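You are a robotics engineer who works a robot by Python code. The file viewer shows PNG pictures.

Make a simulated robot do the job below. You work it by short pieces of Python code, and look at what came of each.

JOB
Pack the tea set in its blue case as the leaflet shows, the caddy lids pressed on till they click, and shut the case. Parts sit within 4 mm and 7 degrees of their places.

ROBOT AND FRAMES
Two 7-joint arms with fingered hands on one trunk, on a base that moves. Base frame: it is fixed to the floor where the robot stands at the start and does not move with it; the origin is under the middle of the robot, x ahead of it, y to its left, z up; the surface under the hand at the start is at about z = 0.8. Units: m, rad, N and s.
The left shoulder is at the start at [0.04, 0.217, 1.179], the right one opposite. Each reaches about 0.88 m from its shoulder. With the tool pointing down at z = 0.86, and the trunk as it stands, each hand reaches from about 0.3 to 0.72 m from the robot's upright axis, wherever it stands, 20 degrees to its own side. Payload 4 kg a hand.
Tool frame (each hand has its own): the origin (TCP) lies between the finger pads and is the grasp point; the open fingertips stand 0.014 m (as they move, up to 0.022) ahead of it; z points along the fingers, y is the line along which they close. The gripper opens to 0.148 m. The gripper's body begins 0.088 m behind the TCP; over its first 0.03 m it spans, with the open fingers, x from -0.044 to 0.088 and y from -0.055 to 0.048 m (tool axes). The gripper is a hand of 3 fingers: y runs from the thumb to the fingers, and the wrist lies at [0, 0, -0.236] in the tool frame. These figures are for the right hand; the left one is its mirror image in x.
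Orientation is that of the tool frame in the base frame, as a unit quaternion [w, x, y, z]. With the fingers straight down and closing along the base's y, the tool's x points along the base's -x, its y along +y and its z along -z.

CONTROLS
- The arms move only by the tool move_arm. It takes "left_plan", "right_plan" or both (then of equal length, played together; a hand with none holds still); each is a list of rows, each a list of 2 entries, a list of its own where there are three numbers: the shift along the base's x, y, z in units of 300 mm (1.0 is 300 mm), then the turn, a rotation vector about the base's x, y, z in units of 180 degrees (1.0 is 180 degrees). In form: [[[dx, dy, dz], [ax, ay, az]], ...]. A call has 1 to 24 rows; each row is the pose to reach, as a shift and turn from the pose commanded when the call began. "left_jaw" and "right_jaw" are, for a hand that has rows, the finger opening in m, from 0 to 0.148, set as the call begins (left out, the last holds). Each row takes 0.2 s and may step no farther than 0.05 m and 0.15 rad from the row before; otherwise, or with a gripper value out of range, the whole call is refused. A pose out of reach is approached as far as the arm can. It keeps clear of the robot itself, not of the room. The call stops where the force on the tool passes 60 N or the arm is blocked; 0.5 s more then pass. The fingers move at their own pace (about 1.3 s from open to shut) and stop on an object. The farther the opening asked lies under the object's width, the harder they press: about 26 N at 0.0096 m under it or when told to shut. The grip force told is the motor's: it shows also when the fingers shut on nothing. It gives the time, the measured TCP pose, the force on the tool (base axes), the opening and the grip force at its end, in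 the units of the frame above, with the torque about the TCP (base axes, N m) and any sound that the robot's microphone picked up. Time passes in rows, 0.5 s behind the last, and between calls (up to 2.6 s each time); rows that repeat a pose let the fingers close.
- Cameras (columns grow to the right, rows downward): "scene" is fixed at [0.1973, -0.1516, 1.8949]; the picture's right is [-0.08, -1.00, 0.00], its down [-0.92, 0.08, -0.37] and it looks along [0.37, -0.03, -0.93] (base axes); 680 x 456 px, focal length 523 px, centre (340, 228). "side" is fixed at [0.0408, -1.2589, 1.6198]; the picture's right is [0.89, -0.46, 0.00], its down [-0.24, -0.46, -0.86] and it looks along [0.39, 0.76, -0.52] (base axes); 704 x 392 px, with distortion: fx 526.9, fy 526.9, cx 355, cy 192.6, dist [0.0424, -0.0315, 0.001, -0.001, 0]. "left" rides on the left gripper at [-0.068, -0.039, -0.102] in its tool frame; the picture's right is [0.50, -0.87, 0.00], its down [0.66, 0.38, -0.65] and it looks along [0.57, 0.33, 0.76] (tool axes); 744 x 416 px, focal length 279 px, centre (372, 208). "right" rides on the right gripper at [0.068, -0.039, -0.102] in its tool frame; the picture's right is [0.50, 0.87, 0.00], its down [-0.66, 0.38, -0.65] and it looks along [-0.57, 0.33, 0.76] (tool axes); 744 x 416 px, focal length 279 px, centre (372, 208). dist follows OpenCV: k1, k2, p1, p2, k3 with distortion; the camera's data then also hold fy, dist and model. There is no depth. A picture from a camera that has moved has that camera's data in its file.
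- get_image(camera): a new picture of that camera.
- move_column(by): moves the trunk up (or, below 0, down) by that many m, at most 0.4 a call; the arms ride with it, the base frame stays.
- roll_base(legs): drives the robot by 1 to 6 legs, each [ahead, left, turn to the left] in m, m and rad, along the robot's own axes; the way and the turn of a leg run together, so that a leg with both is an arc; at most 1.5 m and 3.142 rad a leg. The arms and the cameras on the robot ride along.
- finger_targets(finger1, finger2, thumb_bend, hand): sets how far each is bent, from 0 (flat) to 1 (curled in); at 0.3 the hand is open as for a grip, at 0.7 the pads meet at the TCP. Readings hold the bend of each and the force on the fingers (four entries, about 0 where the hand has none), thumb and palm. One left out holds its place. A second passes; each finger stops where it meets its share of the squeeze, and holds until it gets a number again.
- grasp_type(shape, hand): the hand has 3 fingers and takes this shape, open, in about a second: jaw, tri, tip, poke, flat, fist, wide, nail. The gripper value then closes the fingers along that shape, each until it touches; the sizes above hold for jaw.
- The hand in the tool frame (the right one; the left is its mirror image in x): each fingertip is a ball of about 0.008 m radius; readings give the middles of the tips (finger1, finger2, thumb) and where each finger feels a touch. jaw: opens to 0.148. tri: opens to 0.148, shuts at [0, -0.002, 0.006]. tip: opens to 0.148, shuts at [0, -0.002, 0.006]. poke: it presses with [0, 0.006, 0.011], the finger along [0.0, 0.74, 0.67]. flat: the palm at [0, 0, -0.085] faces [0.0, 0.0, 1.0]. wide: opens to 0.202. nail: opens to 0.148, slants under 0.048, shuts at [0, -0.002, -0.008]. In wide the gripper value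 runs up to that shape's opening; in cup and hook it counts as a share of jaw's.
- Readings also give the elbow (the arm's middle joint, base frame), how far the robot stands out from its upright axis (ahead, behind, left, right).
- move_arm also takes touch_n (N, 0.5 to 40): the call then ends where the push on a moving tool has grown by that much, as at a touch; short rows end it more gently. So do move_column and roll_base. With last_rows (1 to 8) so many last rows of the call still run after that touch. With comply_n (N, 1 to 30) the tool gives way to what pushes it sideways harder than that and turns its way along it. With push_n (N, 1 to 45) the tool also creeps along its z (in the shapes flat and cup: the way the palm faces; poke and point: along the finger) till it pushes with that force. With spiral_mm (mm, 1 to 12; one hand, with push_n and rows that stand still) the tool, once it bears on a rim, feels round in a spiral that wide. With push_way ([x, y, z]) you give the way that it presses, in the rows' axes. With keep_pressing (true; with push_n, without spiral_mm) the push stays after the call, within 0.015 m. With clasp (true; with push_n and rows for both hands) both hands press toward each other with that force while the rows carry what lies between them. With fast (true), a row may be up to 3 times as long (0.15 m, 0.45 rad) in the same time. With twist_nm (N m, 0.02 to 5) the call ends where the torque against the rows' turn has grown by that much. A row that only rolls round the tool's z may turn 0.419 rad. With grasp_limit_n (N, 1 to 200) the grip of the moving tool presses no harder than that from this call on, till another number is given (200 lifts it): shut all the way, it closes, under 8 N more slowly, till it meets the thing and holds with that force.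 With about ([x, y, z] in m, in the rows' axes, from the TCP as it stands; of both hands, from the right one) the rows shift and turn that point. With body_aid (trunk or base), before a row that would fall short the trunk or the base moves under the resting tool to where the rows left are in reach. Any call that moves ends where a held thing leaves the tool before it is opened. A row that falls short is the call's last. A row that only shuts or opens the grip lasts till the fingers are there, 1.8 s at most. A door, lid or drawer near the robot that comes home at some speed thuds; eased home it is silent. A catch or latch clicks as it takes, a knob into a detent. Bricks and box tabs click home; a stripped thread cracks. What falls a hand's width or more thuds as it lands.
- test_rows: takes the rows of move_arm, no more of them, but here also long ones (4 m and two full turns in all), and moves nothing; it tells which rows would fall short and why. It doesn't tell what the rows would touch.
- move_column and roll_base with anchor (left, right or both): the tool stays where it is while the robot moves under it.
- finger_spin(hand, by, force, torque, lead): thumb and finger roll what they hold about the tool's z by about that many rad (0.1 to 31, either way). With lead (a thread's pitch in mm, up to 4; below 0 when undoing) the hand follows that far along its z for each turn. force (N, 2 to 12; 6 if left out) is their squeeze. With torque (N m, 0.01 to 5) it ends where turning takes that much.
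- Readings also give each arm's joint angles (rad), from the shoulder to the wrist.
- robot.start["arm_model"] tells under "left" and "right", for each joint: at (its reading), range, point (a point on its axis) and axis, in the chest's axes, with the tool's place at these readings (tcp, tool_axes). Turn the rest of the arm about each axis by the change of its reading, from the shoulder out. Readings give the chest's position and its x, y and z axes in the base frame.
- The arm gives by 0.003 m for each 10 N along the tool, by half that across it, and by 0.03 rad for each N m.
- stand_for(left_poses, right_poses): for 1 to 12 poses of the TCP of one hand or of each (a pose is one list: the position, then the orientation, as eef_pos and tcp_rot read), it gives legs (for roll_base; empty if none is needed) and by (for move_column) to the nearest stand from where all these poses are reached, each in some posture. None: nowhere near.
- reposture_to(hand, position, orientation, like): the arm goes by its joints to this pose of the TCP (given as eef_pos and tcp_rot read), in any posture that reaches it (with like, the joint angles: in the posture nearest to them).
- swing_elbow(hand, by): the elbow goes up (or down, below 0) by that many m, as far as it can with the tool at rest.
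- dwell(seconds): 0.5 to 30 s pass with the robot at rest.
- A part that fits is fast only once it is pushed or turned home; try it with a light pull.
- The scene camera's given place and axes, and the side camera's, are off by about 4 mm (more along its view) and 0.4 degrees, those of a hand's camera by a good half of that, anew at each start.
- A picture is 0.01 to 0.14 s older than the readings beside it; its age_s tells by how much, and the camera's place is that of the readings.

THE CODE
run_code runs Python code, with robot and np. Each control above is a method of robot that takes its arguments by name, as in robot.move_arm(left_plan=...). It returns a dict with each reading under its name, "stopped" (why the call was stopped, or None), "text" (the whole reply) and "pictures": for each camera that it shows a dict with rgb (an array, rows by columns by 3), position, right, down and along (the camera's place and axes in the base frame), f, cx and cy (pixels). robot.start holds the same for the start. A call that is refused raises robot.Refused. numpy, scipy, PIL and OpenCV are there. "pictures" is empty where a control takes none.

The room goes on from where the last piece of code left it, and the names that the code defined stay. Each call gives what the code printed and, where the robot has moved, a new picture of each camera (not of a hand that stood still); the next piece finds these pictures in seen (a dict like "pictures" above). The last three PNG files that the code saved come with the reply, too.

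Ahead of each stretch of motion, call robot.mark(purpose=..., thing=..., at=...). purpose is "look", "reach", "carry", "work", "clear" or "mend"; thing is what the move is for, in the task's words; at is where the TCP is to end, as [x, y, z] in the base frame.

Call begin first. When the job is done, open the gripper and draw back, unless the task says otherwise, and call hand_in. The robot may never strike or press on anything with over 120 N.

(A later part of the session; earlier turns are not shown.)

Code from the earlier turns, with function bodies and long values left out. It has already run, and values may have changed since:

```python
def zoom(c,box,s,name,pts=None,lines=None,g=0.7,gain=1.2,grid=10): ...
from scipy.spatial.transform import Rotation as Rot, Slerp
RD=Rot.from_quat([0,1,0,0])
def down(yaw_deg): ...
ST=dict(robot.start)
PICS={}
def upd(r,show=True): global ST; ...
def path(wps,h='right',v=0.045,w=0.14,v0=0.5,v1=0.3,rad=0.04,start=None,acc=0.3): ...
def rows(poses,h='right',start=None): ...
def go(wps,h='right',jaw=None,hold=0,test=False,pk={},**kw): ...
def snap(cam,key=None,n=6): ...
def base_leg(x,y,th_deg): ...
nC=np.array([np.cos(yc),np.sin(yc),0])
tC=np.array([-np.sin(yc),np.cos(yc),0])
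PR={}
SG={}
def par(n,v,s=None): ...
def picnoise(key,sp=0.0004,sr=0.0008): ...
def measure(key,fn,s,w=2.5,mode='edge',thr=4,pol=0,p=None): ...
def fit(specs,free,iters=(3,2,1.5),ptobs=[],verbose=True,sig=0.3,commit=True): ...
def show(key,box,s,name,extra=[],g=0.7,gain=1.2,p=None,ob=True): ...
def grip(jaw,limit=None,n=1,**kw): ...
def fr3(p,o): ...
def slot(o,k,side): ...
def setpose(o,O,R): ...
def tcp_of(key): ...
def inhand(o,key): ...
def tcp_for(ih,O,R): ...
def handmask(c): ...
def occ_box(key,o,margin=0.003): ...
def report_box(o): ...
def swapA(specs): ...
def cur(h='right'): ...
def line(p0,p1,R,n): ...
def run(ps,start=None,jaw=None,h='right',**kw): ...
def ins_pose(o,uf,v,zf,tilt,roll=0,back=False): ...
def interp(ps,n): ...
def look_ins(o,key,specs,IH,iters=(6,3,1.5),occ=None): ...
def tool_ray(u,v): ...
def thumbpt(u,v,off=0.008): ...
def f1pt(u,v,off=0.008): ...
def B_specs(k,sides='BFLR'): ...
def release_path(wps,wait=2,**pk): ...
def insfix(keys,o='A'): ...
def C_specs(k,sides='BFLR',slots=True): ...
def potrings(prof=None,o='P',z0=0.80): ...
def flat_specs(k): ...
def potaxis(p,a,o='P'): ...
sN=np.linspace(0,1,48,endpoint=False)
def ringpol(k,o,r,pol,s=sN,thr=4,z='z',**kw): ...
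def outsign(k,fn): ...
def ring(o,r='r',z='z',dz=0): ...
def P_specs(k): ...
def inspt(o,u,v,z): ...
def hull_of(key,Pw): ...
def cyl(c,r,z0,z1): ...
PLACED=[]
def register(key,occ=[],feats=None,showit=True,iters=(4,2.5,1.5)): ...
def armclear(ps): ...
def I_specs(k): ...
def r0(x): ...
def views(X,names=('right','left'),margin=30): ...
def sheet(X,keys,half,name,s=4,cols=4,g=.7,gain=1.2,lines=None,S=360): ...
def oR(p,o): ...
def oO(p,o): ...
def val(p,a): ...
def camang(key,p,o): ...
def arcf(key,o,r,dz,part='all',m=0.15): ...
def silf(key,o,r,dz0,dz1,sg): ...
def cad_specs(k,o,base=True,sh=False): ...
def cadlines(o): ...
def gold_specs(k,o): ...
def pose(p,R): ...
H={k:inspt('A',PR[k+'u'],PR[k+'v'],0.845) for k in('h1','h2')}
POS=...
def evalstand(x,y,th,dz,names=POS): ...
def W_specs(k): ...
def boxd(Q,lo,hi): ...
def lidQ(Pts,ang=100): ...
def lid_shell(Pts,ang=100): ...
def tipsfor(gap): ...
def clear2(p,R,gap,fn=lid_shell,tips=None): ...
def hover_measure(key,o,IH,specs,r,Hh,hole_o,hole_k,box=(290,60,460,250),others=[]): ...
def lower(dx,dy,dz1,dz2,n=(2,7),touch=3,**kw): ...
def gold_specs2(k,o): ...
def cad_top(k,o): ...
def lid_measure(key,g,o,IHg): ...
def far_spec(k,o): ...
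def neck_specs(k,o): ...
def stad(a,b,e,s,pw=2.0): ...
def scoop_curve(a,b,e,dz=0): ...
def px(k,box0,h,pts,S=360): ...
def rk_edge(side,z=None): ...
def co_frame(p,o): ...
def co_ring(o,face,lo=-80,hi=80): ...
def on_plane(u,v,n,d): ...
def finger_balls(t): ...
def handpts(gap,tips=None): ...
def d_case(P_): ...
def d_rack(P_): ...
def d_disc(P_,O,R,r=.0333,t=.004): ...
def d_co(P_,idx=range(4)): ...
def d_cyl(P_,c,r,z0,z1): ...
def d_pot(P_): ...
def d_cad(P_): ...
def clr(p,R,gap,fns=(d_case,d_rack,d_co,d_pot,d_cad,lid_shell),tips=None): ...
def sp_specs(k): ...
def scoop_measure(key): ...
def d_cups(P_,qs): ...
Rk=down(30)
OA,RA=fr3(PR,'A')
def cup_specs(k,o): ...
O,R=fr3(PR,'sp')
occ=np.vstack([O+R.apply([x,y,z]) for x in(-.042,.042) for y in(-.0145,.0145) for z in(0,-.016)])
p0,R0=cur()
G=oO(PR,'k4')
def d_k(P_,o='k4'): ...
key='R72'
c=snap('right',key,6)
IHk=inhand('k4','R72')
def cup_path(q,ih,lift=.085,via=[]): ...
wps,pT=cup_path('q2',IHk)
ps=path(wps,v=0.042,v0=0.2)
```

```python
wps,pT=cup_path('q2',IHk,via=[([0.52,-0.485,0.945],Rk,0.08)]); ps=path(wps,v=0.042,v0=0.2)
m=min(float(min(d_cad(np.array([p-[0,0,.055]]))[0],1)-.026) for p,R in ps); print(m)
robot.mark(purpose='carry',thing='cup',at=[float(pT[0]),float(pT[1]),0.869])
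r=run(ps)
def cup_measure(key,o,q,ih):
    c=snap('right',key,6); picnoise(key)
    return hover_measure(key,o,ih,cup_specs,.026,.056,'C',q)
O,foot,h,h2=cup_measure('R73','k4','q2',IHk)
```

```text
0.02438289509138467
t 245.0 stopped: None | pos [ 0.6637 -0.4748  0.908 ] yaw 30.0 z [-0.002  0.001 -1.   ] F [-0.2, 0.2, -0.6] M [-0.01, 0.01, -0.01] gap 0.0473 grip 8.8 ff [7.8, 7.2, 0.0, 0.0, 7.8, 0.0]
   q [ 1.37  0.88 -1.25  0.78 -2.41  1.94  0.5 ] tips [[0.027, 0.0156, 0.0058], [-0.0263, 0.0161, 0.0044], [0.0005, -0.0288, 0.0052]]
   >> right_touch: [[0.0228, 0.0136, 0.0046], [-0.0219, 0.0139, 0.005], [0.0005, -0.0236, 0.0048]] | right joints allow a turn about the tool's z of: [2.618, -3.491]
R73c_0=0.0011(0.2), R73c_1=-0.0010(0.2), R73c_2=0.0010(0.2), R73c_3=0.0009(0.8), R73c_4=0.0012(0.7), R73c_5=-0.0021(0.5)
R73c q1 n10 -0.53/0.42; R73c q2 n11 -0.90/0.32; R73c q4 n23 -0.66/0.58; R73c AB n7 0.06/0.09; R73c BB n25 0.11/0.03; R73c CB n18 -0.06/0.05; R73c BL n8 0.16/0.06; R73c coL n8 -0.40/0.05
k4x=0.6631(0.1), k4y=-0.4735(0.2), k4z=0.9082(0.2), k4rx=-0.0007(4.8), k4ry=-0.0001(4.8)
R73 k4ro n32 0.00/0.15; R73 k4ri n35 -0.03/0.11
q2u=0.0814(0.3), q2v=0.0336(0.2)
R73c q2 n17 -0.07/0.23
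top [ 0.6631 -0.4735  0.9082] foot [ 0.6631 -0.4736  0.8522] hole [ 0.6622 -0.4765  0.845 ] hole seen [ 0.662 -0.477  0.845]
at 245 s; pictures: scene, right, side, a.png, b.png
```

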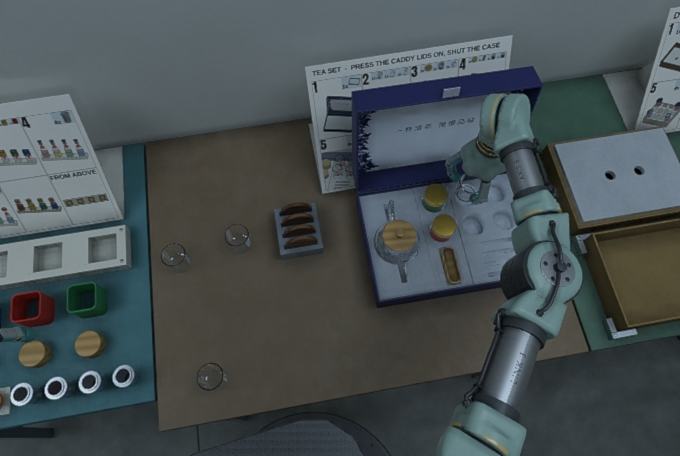

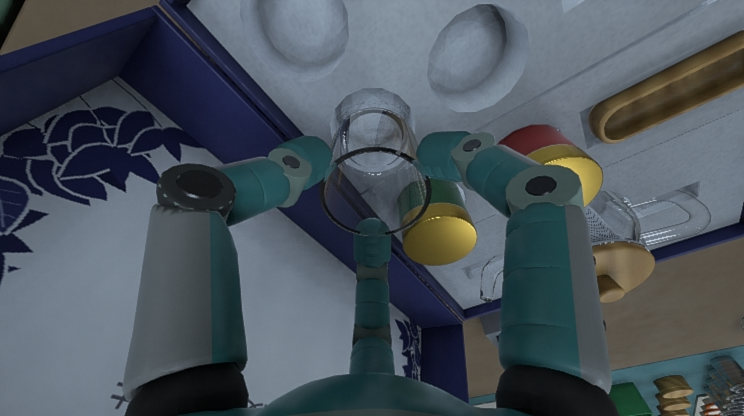

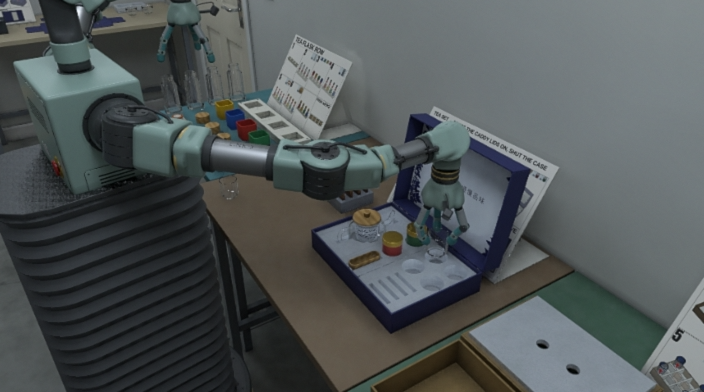

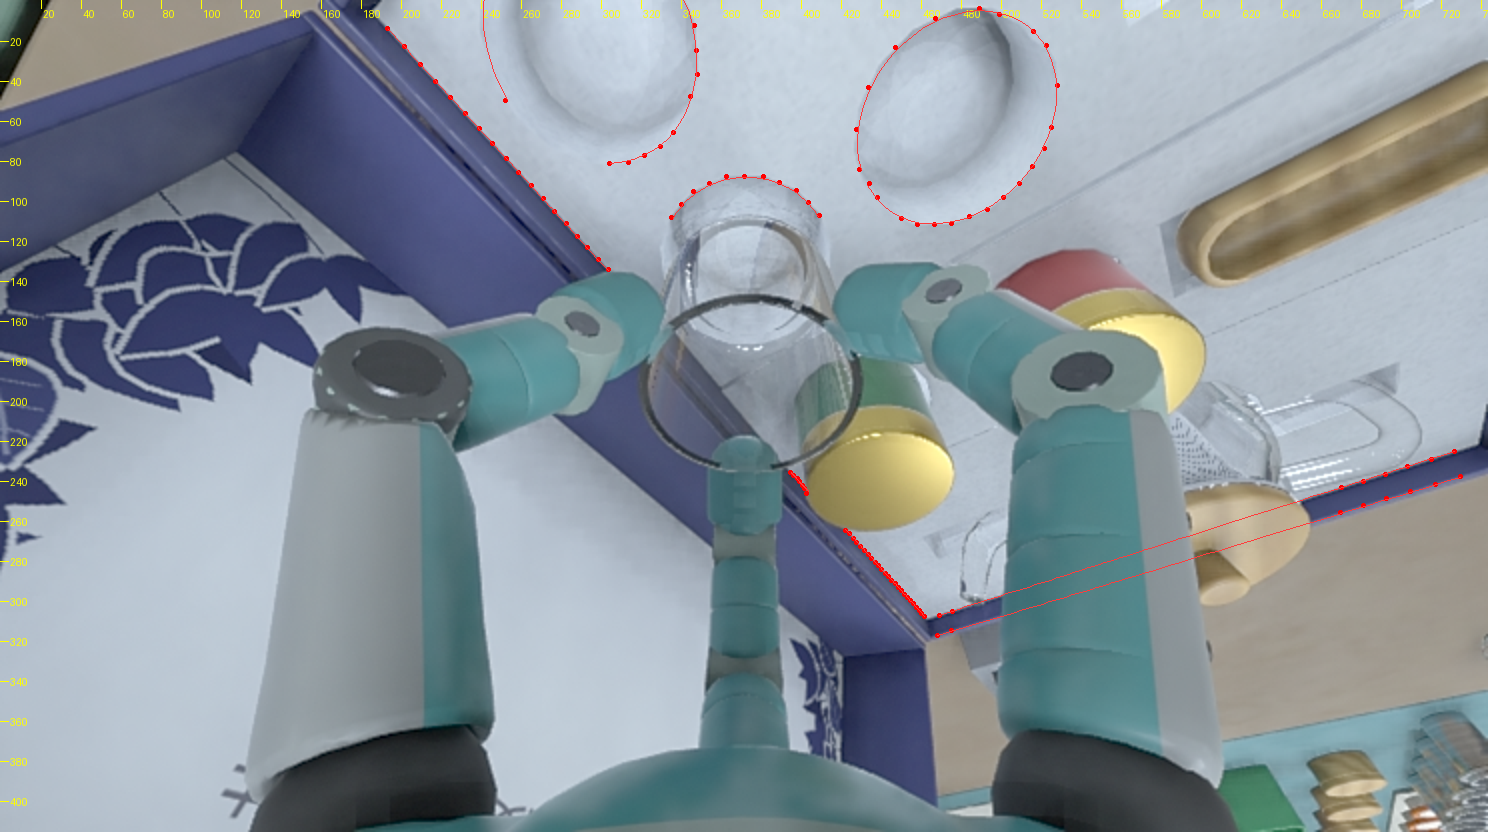

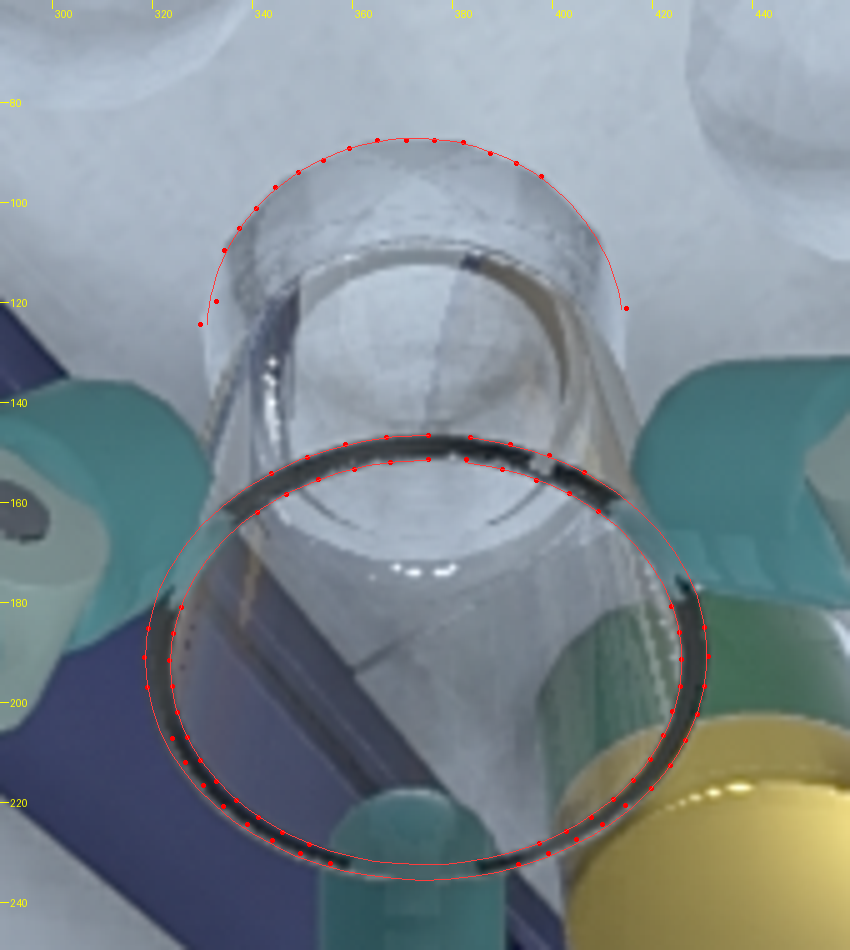

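```python
r=lower(-0.0009,-0.0029,0.008,0.042,n=(2,6),touch=2.5)
O,foot,h,h2=cup_measure('R74','k4','q2',IHk)
```

```text
t 247.1 stopped: None | pos [ 0.6619 -0.4768  0.868 ] yaw 30.0 z [-0.002  0.001 -1.   ] F [-0.5, 0.2, 1.2] M [-0.03, 0.01, 0.03] gap 0.0473 grip 9.3 ff [8.2, 7.3, 0.1, 0.1, 7.5, 0.1]
   q [ 1.29  0.86 -1.22  0.74 -2.38  1.84  0.52] tips [[0.027, 0.0156, 0.0058], [-0.0258, 0.0166, 0.0052], [0.0005, -0.0288, 0.0052]]
   >> right_touch: [[0.0237, 0.0131, 0.0049], [-0.0203, 0.0138, 0.0043], [0.001, -0.0237, 0.0057]] | right joints allow a turn about the tool's z of: [2.618, -3.491]
moved [-0.0018 -0.002  -0.04  ]
R74c_0=-0.0002(0.1), R74c_1=0.0002(0.1), R74c_2=0.0001(0.1), R74c_3=-0.0000(0.8), R74c_4=-0.0001(0.6), R74c_5=0.0002(0.5)
R74c h1 n10 -0.37/0.21; R74c h2 n6 -0.75/0.26; R74c q1 n16 -0.55/0.50; R74c q3 n4 -0.45/0.41; R74c q4 n14 -0.23/0.39; R74c AB n7 0.02/0.03; R74c BB n15 0.03/0.03; R74c CB n16 -0.03/0.09; R74c BL n3 -0.03/0.01; R74c coL n2 0.18/0.02
k4x=0.6616(0.1), k4y=-0.4764(0.2), k4z=0.8690(0.3), k4rx=-0.0011(4.8), k4ry=0.0003(4.9)
R74 k4ro n32 0.11/0.27; R74 k4ri n33 -0.07/0.10
q2u=0.0817(0.0), q2v=0.0340(0.0)

top [ 0.6616 -0.4764  0.869 ] foot [ 0.6616 -0.4765  0.813 ] hole [ 0.6622 -0.4765  0.845 ] hole seen [ 0.6622 -0.4765  0.845 ]
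at 247 s; pictures: scene, right, side, a.png, b.png
```

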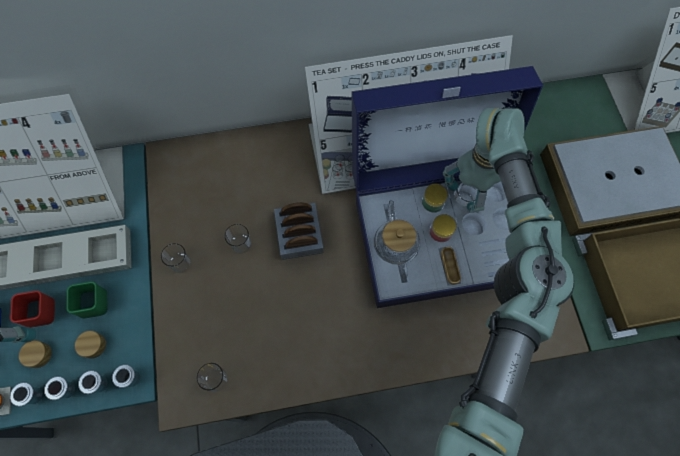

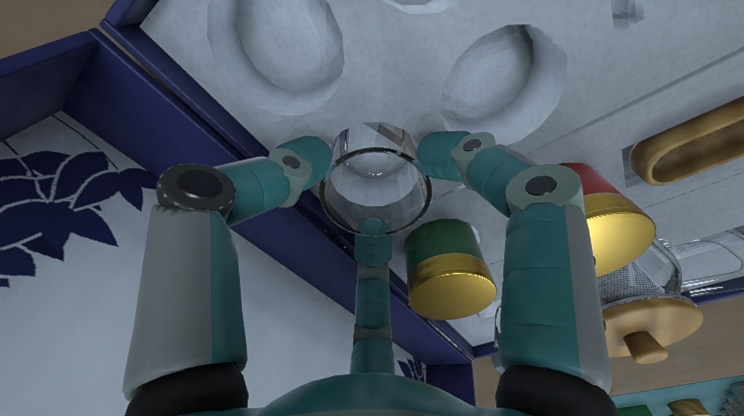

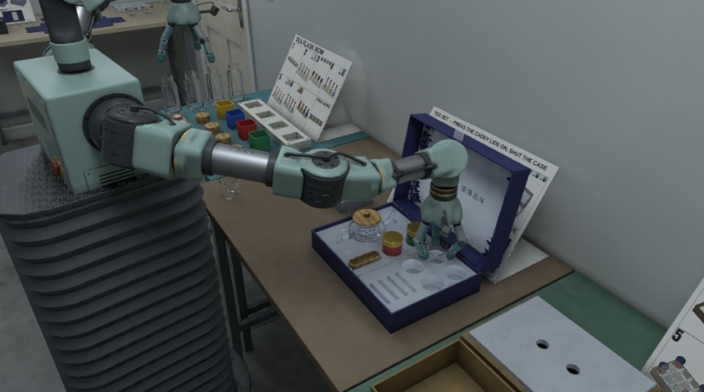

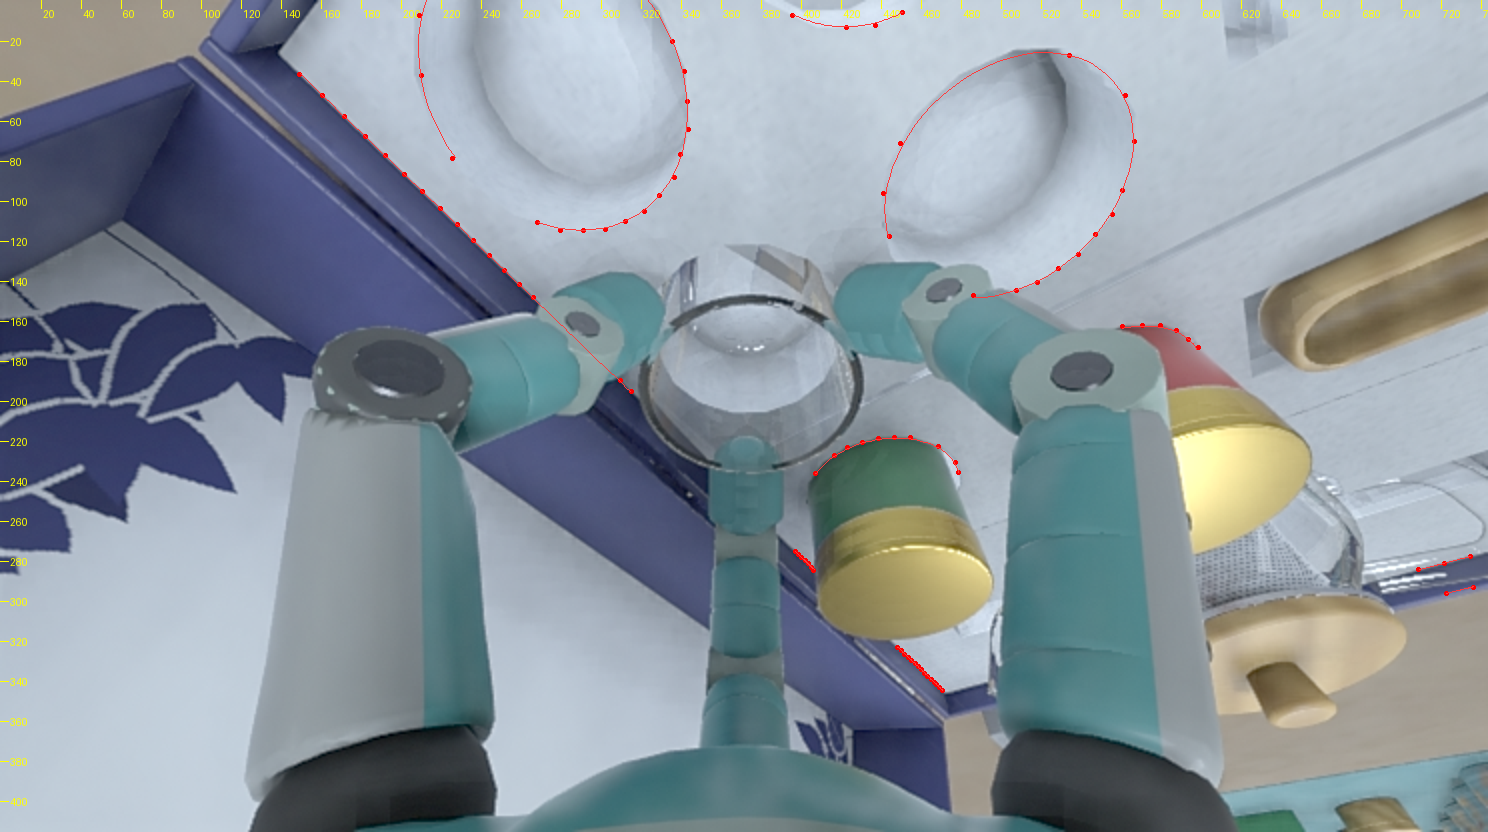

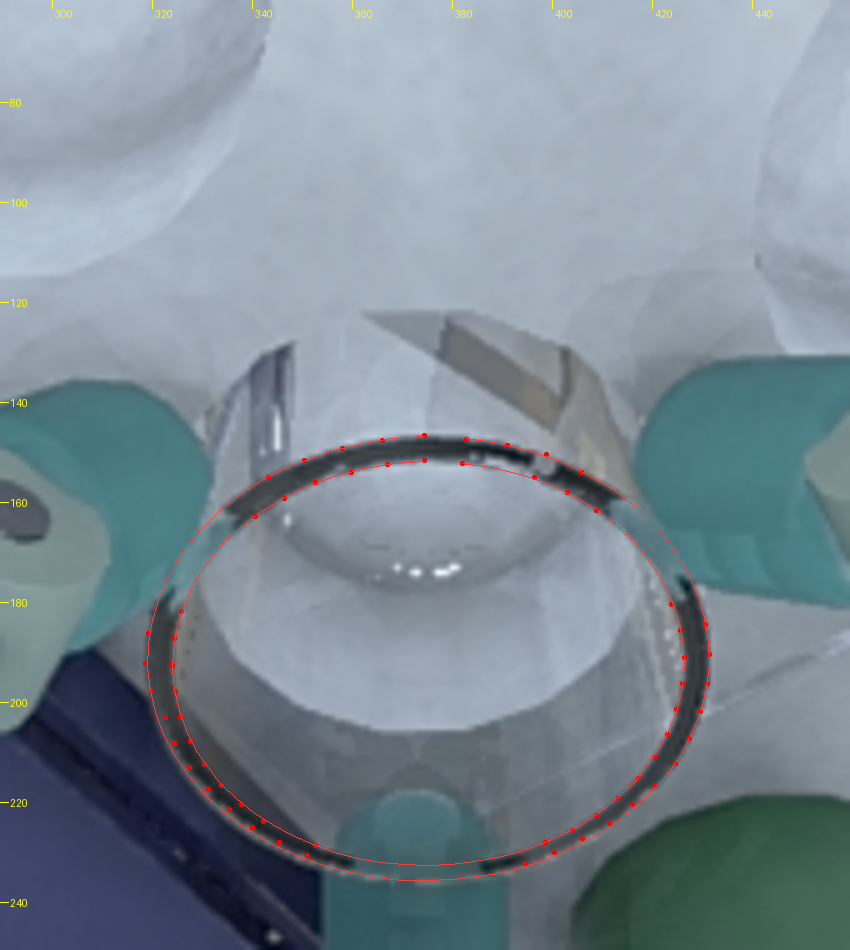

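```python
POS.update(k1=([.3226,.0846,.855],30),k1up=([.33,.07,.95],30),k2=([.5763,.1615,.855],30),k2up=([.57,.15,.95],30),q1=([.6677,-.5442,.868],30),q1up=([.6677,-.5442,.95],30),co=([.66,-.10,.875],5),coL=([.66,-.10,.875],95),t4=([.48,-.526,.88],95),t4r=([.48,-.526,.88],-85),cor=([.58,-.107,.875],-85))
for th,y in ((24,-0.06),(28,-0.06),(32,-0.06),(30,-0.08)):
    o=evalstand(-0.005,y,th,0,['k1','k1up','k2','k2up','q1','q1up','co','coL','t4','t4r','cor']); print(th,y,{k:float(v) for k,v in o.items()})
print(ST['robot x, y, heading'],ST['left_eef_pos'])
```

```text
24 -0.06 {'k1': 0.36, 'k1up': 0.37, 'k2': 0.4, 'k2up': 0.4, 'q1': 0.24, 'q1up': 0.32, 'co': 0.39, 'coL': 0.39, 't4': 0.75, 't4r': 0.78, 'cor': -2.79}
28 -0.06 {'k1': 0.34, 'k1up': 0.34, 'k2': 0.4, 'k2up': 0.39, 'q1': 0.32, 'q1up': 0.37, 'co': 0.38, 'coL': 0.39, 't4': 0.66, 't4r': 0.67, 'cor': -2.88}
32 -0.06 {'k1': 0.32, 'k1up': 0.29, 'k2': 0.39, 'k2up': 0.39, 'q1': 0.39, 'q1up': 0.37, 'co': 0.38, 'coL': 0.39, 't4': 0.58, 't4r': 0.56, 'cor': -2.95}
30 -0.08 {'k1': 0.35, 'k1up': 0.37, 'k2': 0.4, 'k2up': 0.4, 'q1': 0.47, 'q1up': 0.37, 'co': 0.38, 'coL': 0.39, 't4': 0.63, 't4r': 0.58, 'cor': -3.11}
[-0.0028, -0.0586, 0.207] [0.3207, 0.3449, 1.1537]
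at 247 s; pictures: none, as the robot has not moved
```

```python
PLACED.append(cyl(H['q2'],.0265,.845,.872)); CUPS=['q2']
def d_cp(P_): return d_cups(P_,CUPS)
ALL=(d_case,d_rack,d_co,d_pot,d_cad,lid_shell,d_cp)
p0,R0=cur(); G=oO(PR,'k2'); bx,by,bh=ST['robot x, y, heading']; dth=np.radians(29)-bh
rel=Rot.from_euler('z',-dth).apply(G-[-0.005,-0.06,0])+[bx,by,0]; rel[2]=0.92; print(rel)
robot.mark(purpose='reach',thing='cup',at=[float(G[0]),float(G[1]),0.8555])
Rp=down(30-np.degrees(dth))
wps=[(p0+[0,0,0.072],Rk,0.035),([0.61,-0.27,0.942],down(20),0.08),(rel,Rp)]
ps=release_path(wps,wait=1,v0=0.3,v1=0.6); print([min(clr(p,R,0.060,ALL).values()) for p,R in ps]); t=robot.test_rows(right_plan=rows(ps))['text']; print(t)
if 'every row is in reach' in t:
    r=run(ps,jaw=0.060)
    r=upd(robot.roll_base(legs=[base_leg(-0.005,-0.06,29)])); print(ST['robot x, y, heading'])
    key='R75'; c=snap('right',key,6); picnoise(key); PICS[key]['mask']=handmask(c); PR['k2z']=.856
    fit([(key,'rim',ring('k2'),sN,dict(thr=3,mode='dark'))],['k2x','k2y'],iters=(6,3,2),verbose=2); show(key,(250,20,500,240),4,'a.png'); print(tcp_of(key)[0],G)
    snap('scene','S75',6); zoom(PICS['S75'],(360,170,560,320),6,'b.png',grid=20)
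```

```text
[ 0.6179 -0.0182  0.92  ]
[3.8, 4.6, 22.4, 39.3, 41.0, 41.4, 27.8, 29.0, 41.6, 57.3, 47.0, 38.2, 35.2, 36.2, 44.2]
every row is in reach
right fingertips at the last pose, as now bent (base frame): [[0.587, -0.011, 0.912], [0.639, 0.001, 0.913], [0.624, -0.049, 0.913]]
t 252.3 stopped: None | pos [ 0.6179 -0.0206  0.9174] yaw 13.0 z [ 0.004  0.002 -1.   ] F [0.8, -0.3, -0.2] M [-0.01, -0.01, 0.02] gap 0.0613 grip 0.0 ff [0.0, 0.1, 0.1, 0.0, 0.0, 0.1]
   q [ 1.41  0.23 -1.34  1.07 -2.48  2.03  1.68] tips [[0.0336, 0.0197, 0.0063], [-0.033, 0.0188, 0.0051], [-0.0001, -0.0374, 0.006]]
   >> right joints allow a turn about the tool's z of: [1.396, -4.887]
t 254.1 stopped: None | pos [0.5745 0.1595 0.9179] yaw 30.0 z [ 0.004  0.001 -1.   ] F [0.6, 0.4, 0.0] M [0.0, 0.0, 0.01] gap 0.0613 grip 0.1 ff [0.0, 0.1, 0.0, 0.0, 0.0, 0.1]
   q [ 1.41  0.23 -1.34  1.08 -2.48  2.04  1.69] tips [[0.0336, 0.0197, 0.0063], [-0.033, 0.0188, 0.0051], [-0.0001, -0.0374, 0.006]]
[-0.0077, -0.0646, 0.508]
k2x=0.5761(0.2), k2y=0.1606(0.2)
R75 rim n46 0.01/0.39
[0.5757 0.1604 0.9163] [0.5763 0.1615 0.8561]
at 254 s; pictures: scene, right, left, side, a.png, b.png
```

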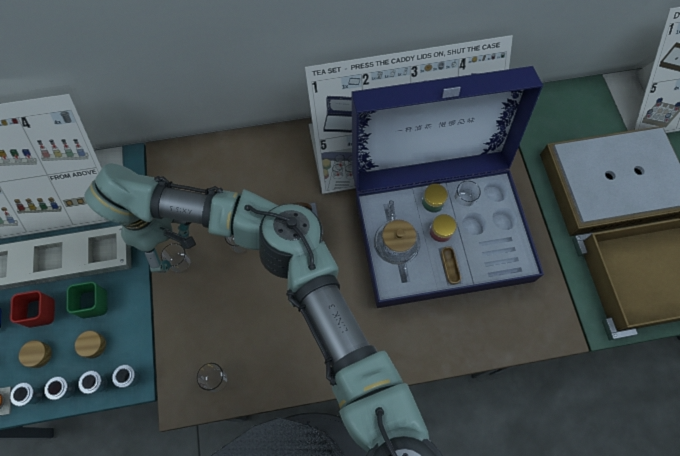

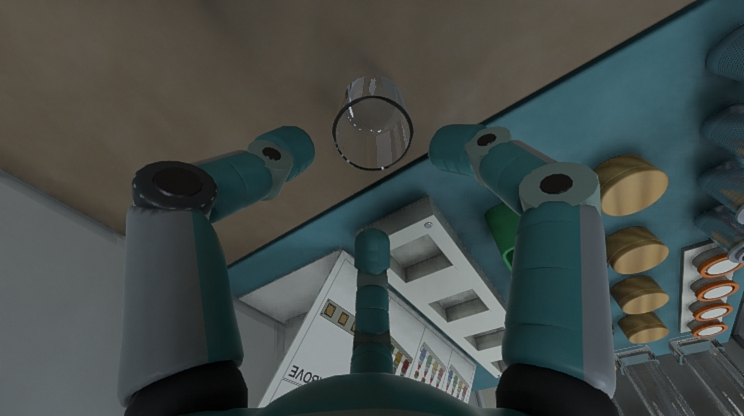

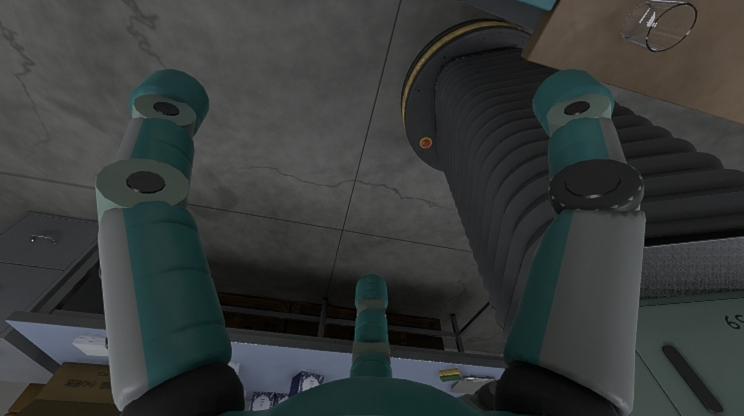

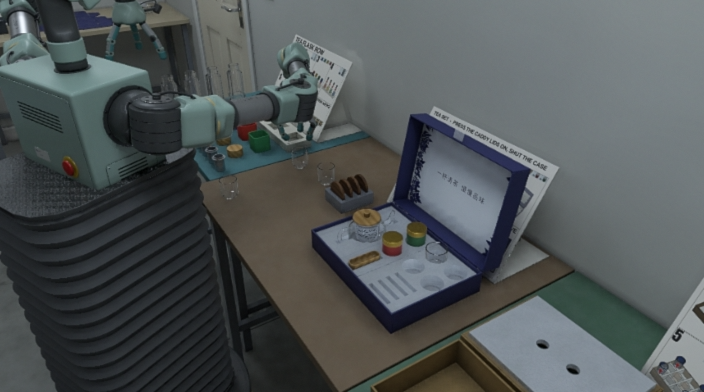

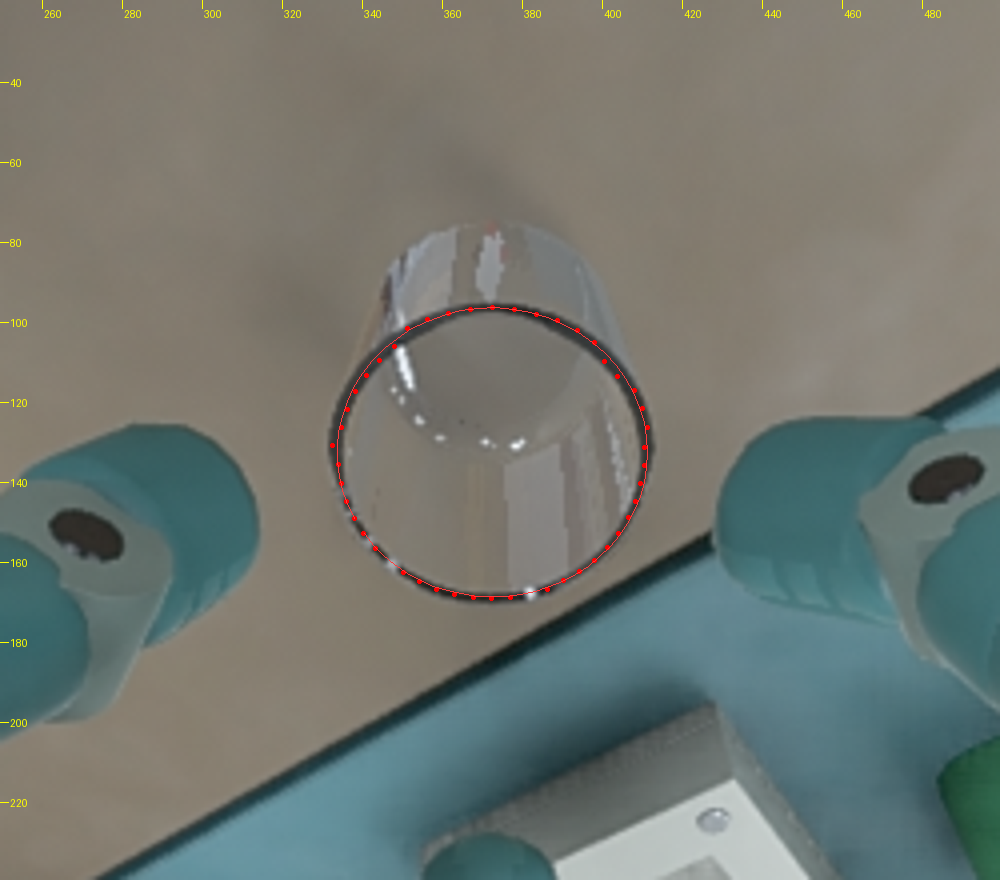

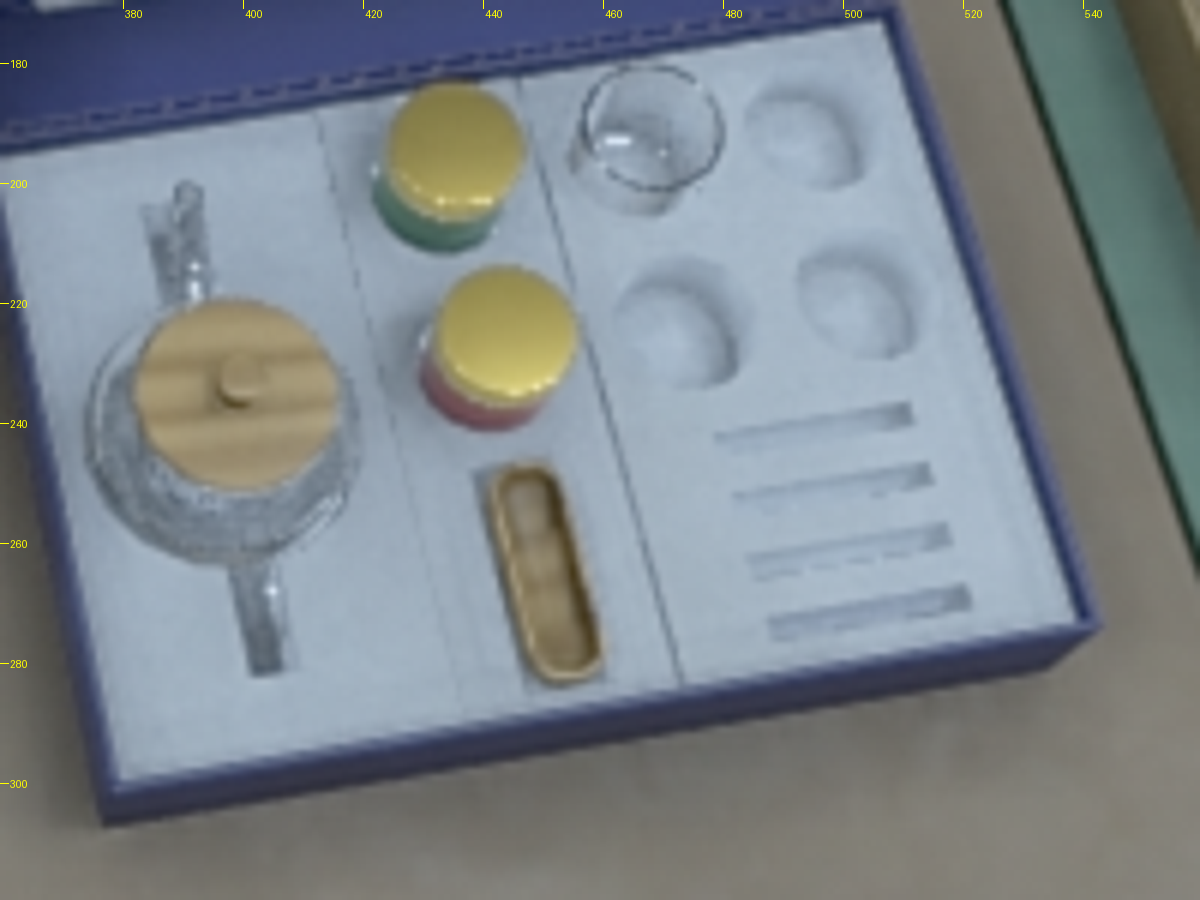

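```python
def cup_pick(o,key0,key,z=0.857):
    p0,R0=cur(); pt=tcp_of(key0)[0]; d=oO(PR,o)-pt; d[2]=z-(pt[2]+p0[2])/2
    r=run(path([(p0+[d[0],d[1],d[2]*.45],R0,.01),(p0+d,R0)],v=0.025,v0=.6,v1=0.4),jaw=0.068 if ST['right_finger_gap']<0.064 else None)
    r=grip(0.0,limit=9,n=2)
    c=snap('right',key,6); picnoise(key); PICS[key]['mask']=handmask(c); pt,Rt=tcp_of(key); setpose(o,pt+[0,0,-.001],Rot.identity())
    fit(cup_specs(key,o),[o+a for a in('x','y','z','rx','ry')],iters=(5,3,2,1.2),verbose=2)
    ih=inhand(o,key); print(ih[0]); ff=ST['right_finger forces']
    return ih,min(ff[0],ff[1],ff[4])>3 and 0.043<ST['right_finger_gap']<0.052 and abs(ih[0][2])<.005
def cup_carry(o,q,ih,yaw,via,key,lift=.115):
    p0,R0=cur(); Rq=down(yaw); off=Rq.apply(ih[0]); pT=np.r_[H[q][:2],.845+.056+.009]-off+[-.0005,-.0012,0]
    wps=[(p0+[0,-.005,lift],R0,0.06)]+[(v,Rq,0.1) for v in via]+[([pT[0]-.004,pT[1]+.002,.965],Rq,0.035),(pT,Rq)]
    ps=path(wps,v=0.046,v0=0.2); m=[min(clr(p,R,0.047,ALL).values()) for p,R in ps]
    def foot_clear(p):
        F=np.array([p+[.024*np.cos(a),.024*np.sin(a),-.057] for a in np.linspace(0,6.28,12)]+[p+[0,0,-.057]]); return min(f(F).min() for f in(d_co,d_pot,d_cad,d_cp,d_case)+tuple((lambda P_,k=k:d_k(P_,k)) for k in LEFT))
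    mf=[round(foot_clear(p)*1000) for p,R in ps]; print(len(ps),min(m),mf)
    if min(m)<5 or min(mf[:-2])<10: print('too close'); return None
    robot.mark(purpose='carry',thing='cup',at=[float(pT[0]),float(pT[1]),0.869])
    r=go(wps,pk=dict(v=0.046,v0=0.2))
    return cup_measure(key,o,q,ih)
LEFT=['k1','k3']
IHk,ok=cup_pick('k2','R75','R76'); print(ok)
if ok: res=cup_carry('k2','q1',IHk,25,[[0.575,-0.30,0.985]],'R77')
```

```text
t 255.5 stopped: None | pos [0.5752 0.1596 0.8566] yaw 30.0 z [ 0.003  0.003 -1.   ] F [-0.4, 0.5, 0.9] M [-0.02, 0.04, 0.03] gap 0.0681 grip 0.0 ff [0.0, 0.0, 0.0, 0.1, 0.0, 0.0]
   q [ 1.32  0.21 -1.37  1.02 -2.46  1.9   1.73] tips [[0.0358, 0.0211, 0.0061], [-0.0375, 0.0213, 0.0051], [-0.0004, -0.0419, 0.0057]]
   >> right joints allow a turn about the tool's z of: [1.396, -4.887]
t 257.1 stopped: None | pos [0.5755 0.1594 0.8561] yaw 30.0 z [ 0.003  0.003 -1.   ] F [0.5, 0.3, 0.1] M [0.02, 0.01, 0.03] gap 0.0474 grip 9.3 ff [7.2, 6.5, 0.0, 0.0, 6.8, 0.1]
   q [ 1.32  0.21 -1.37  1.02 -2.46  1.89  1.73] tips [[0.0264, 0.0145, 0.0052], [-0.0276, 0.0157, 0.0062], [0.0004, -0.0294, 0.0051]]
   >> left_mean force: [0.14, 0.16, 0.07] | right_mean force: [-0.06, -0.12, 0.06] | right_touch: [[0.0212, 0.0115, 0.0052], [-0.0218, 0.0135, 0.0045], [0.0016, -0.025, 0.0046]] | right joints allow a turn about the tool's z of: [1.396, -4.887]
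k2x=0.5774(0.1), k2y=0.1612(0.2), k2z=0.8567(0.3), k2rx=-0.0027(4.8), k2ry=0.0038(4.9)
R76 k2ro n30 0.06/0.35; R76 k2ri n32 0.00/0.09
[-0.0011  0.0002 -0.0004]
True
21 29.1 [85, 84, 82, 75, 62, 62, 63, 49, 46, 50, 64, 36, 22, 20, 34, 33, 34, 40, 28, 19, 12]
t 262.7 stopped: None | pos [ 0.6685 -0.5469  0.9118] yaw 25.1 z [ 0.002  0.002 -1.   ] F [0.8, 0.6, -0.4] M [0.05, 0.03, -0.01] gap 0.0463 grip 9.1 ff [7.0, 6.2, 0.0, 0.1, 6.8, 0.1]
   q [ 1.3   1.38 -1.35  0.79 -2.14  1.81  0.48] tips [[0.0266, 0.0143, 0.0059], [-0.026, 0.0165, 0.0054], [0.0004, -0.0294, 0.0051]]
   >> right_touch: [[0.0211, 0.0118, 0.0051], [-0.0211, 0.014, 0.0045], [0.0011, -0.0239, 0.0048]] | right joints allow a turn about the tool's z of: [2.443, -3.491]
R77c_0=-0.0010(0.2), R77c_1=-0.0011(0.2), R77c_2=-0.0005(0.2), R77c_3=0.0010(0.9), R77c_4=-0.0003(0.7), R77c_5=-0.0009(0.8)
R77c q1 n6 -0.49/0.26; R77c q3 n11 -0.55/0.43; R77c q4 n11 0.11/0.43; R77c AB n30 0.00/0.02; R77c BB n2 0.22/0.03; R77c BL n5 0.01/0.06; R77c CR n13 -0.02/0.02; R77c coL n5 0.02/0.05; R77c coR n10 0.74/0.11
k2x=0.6690(0.1), k2y=-0.5439(0.2), k2z=0.9108(0.4), k2rx=-0.0009(5.3), k2ry=-0.0017(5.7)
R77 k2ro n4 0.01/0.11; R77 k2ri n7 -0.01/0.65
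q1u=0.0819(0.3), q1v=-0.0351(0.2)
R77c q1 n14 0.04/0.23
top [ 0.669  -0.5439  0.9108] foot [ 0.6691 -0.5439  0.8548] hole [ 0.6677 -0.5442  0.845 ] hole seen [ 0.668  -0.5454  0.845 ]
at 263 s; pictures: scene, right, side, a.png, b.png
```

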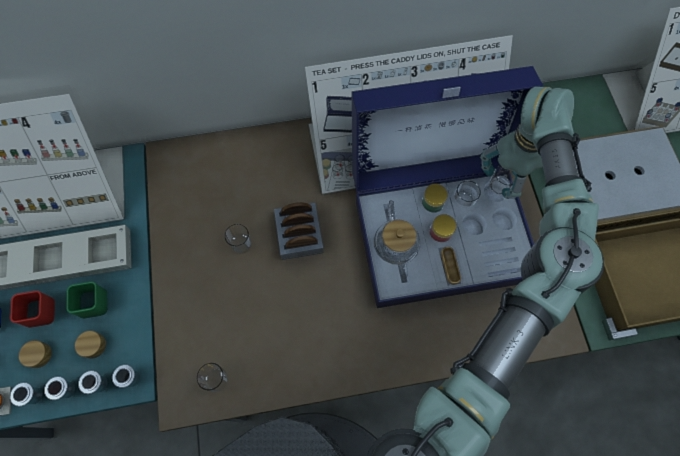

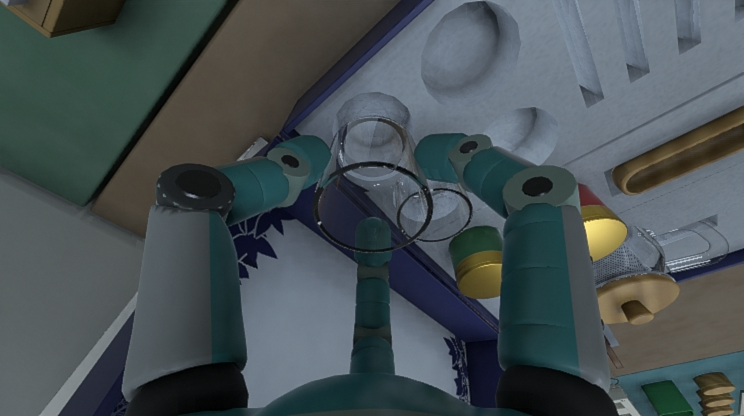

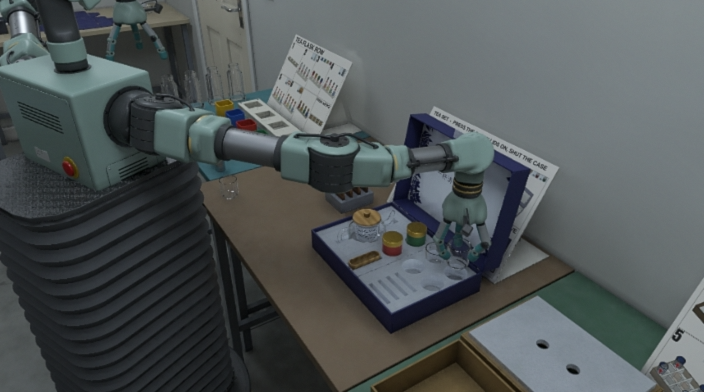

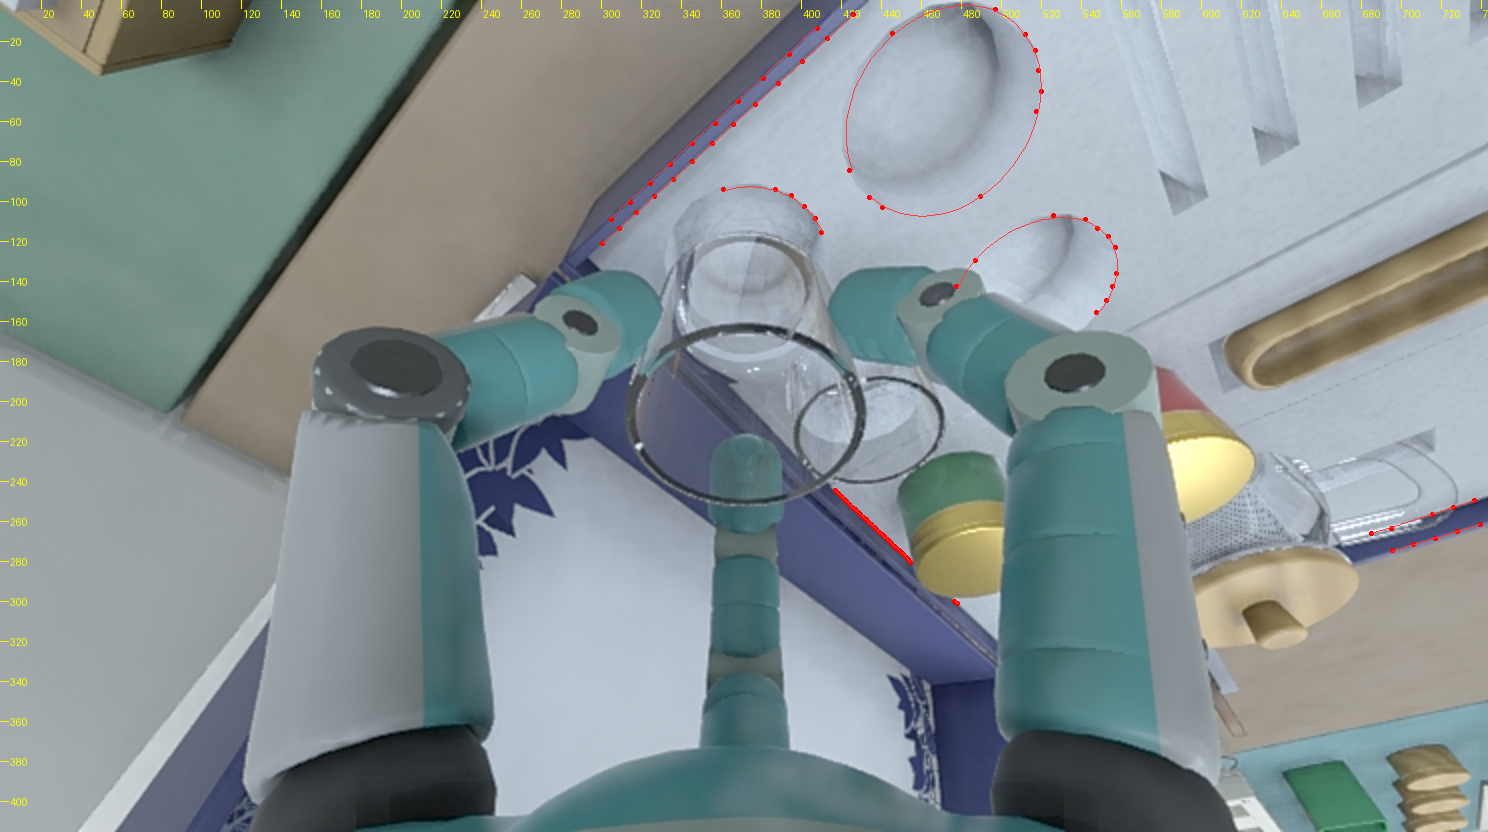

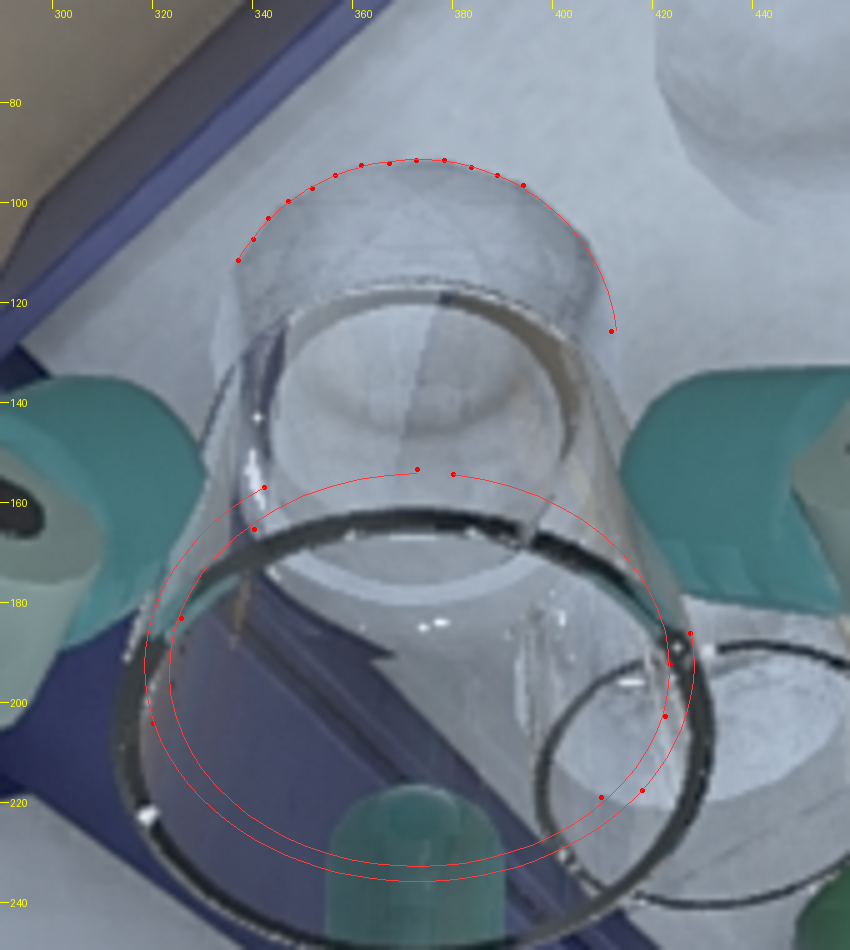

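```python
def rim_search(key,o):
    pt,Rt=tcp_of(key); best=None
    for dz in np.arange(-.014,.004,.001):
        setpose(o,pt+Rt.apply([0,0,dz]),Rot.identity()); n=sum(len(measure(k,fn,s,w=2.0,**kw)) for k,l,fn,s,kw in cup_specs(key,o))
        if best is None or n>best[0]: best=(n,dz)
    return (np.array([0,0,best[1]]),Rt.inv())
def cup_measure(key,o,q,ih=None,new=True):
    if new: c=snap('right',key,6); picnoise(key)
    PICS[key]['mask']=handmask(PICS[key])
    res=hover_measure(key,o,rim_search(key,o),cup_specs,.026,.056,'C',q,box=(290,60,460,270)); print('in hand',inhand(o,key)[0]); return res
for o in('k1','k2','k3'):
    for a in('rx','ry'): SG[o+a]=(0,.03)
O,foot,h,h2=cup_measure('R77','k2','q1',new=False)
for yw in(10,18,25,32,40):
    print(yw,[clr(np.r_[H['q1'][:2],z],down(yw),g,fns=(d_case,lid_shell,d_cp)) for z,g in((.861,.043),(.865,.054))])
```

```text
R77c_0=-0.0010(0.2), R77c_1=-0.0012(0.2), R77c_2=-0.0005(0.2), R77c_3=0.0010(0.9), R77c_4=-0.0005(0.7), R77c_5=-0.0008(0.8)
R77c q1 n6 -0.50/0.26; R77c q3 n11 -0.53/0.44; R77c q4 n11 0.12/0.44; R77c AB n30 0.03/0.02; R77c BL n5 0.02/0.06; R77c CR n13 -0.02/0.02; R77c coL n5 0.03/0.05; R77c coR n10 0.73/0.11
k2x=0.6681(0.1), k2y=-0.5463(0.2), k2z=0.9242(0.2), k2rx=0.0047(7.1), k2ry=0.0054(6.5)
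R77 k2ro n35 0.03/0.19; R77 k2ri n36 -0.03/0.13
q1u=0.0819(0.3), q1v=-0.0351(0.2)
R77c q1 n16 -0.01/0.22
top [ 0.6681 -0.5463  0.9242] foot [ 0.6678 -0.546   0.8682] hole [ 0.6677 -0.5442  0.845 ] hole seen [ 0.6679 -0.5454  0.845 ]
in hand [ 0.0004 -0.0019 -0.0135]
10 [{'d_case': -1.2, 'lid_shell': 7.8, 'd_cp': 20.8}, {'d_case': -3.1, 'lid_shell': 5.2, 'd_cp': 20.9}]
18 [{'d_case': -0.6, 'lid_shell': 10.5, 'd_cp': 15.6}, {'d_case': -2.8, 'lid_shell': 8.2, 'd_cp': 15.4}]
25 [{'d_case': 0.4, 'lid_shell': 13.3, 'd_cp': 11.2}, {'d_case': -2.1, 'lid_shell': 11.3, 'd_cp': 10.5}]
32 [{'d_case': 1.8, 'lid_shell': 14.4, 'd_cp': 7.0}, {'d_case': -0.8, 'lid_shell': 14.8, 'd_cp': 5.9}]
40 [{'d_case': 3.9, 'lid_shell': 6.6, 'd_cp': 2.8}, {'d_case': 1.3, 'lid_shell': 6.8, 'd_cp': 1.2}]
at 263 s; pictures: a.png, b.png
```

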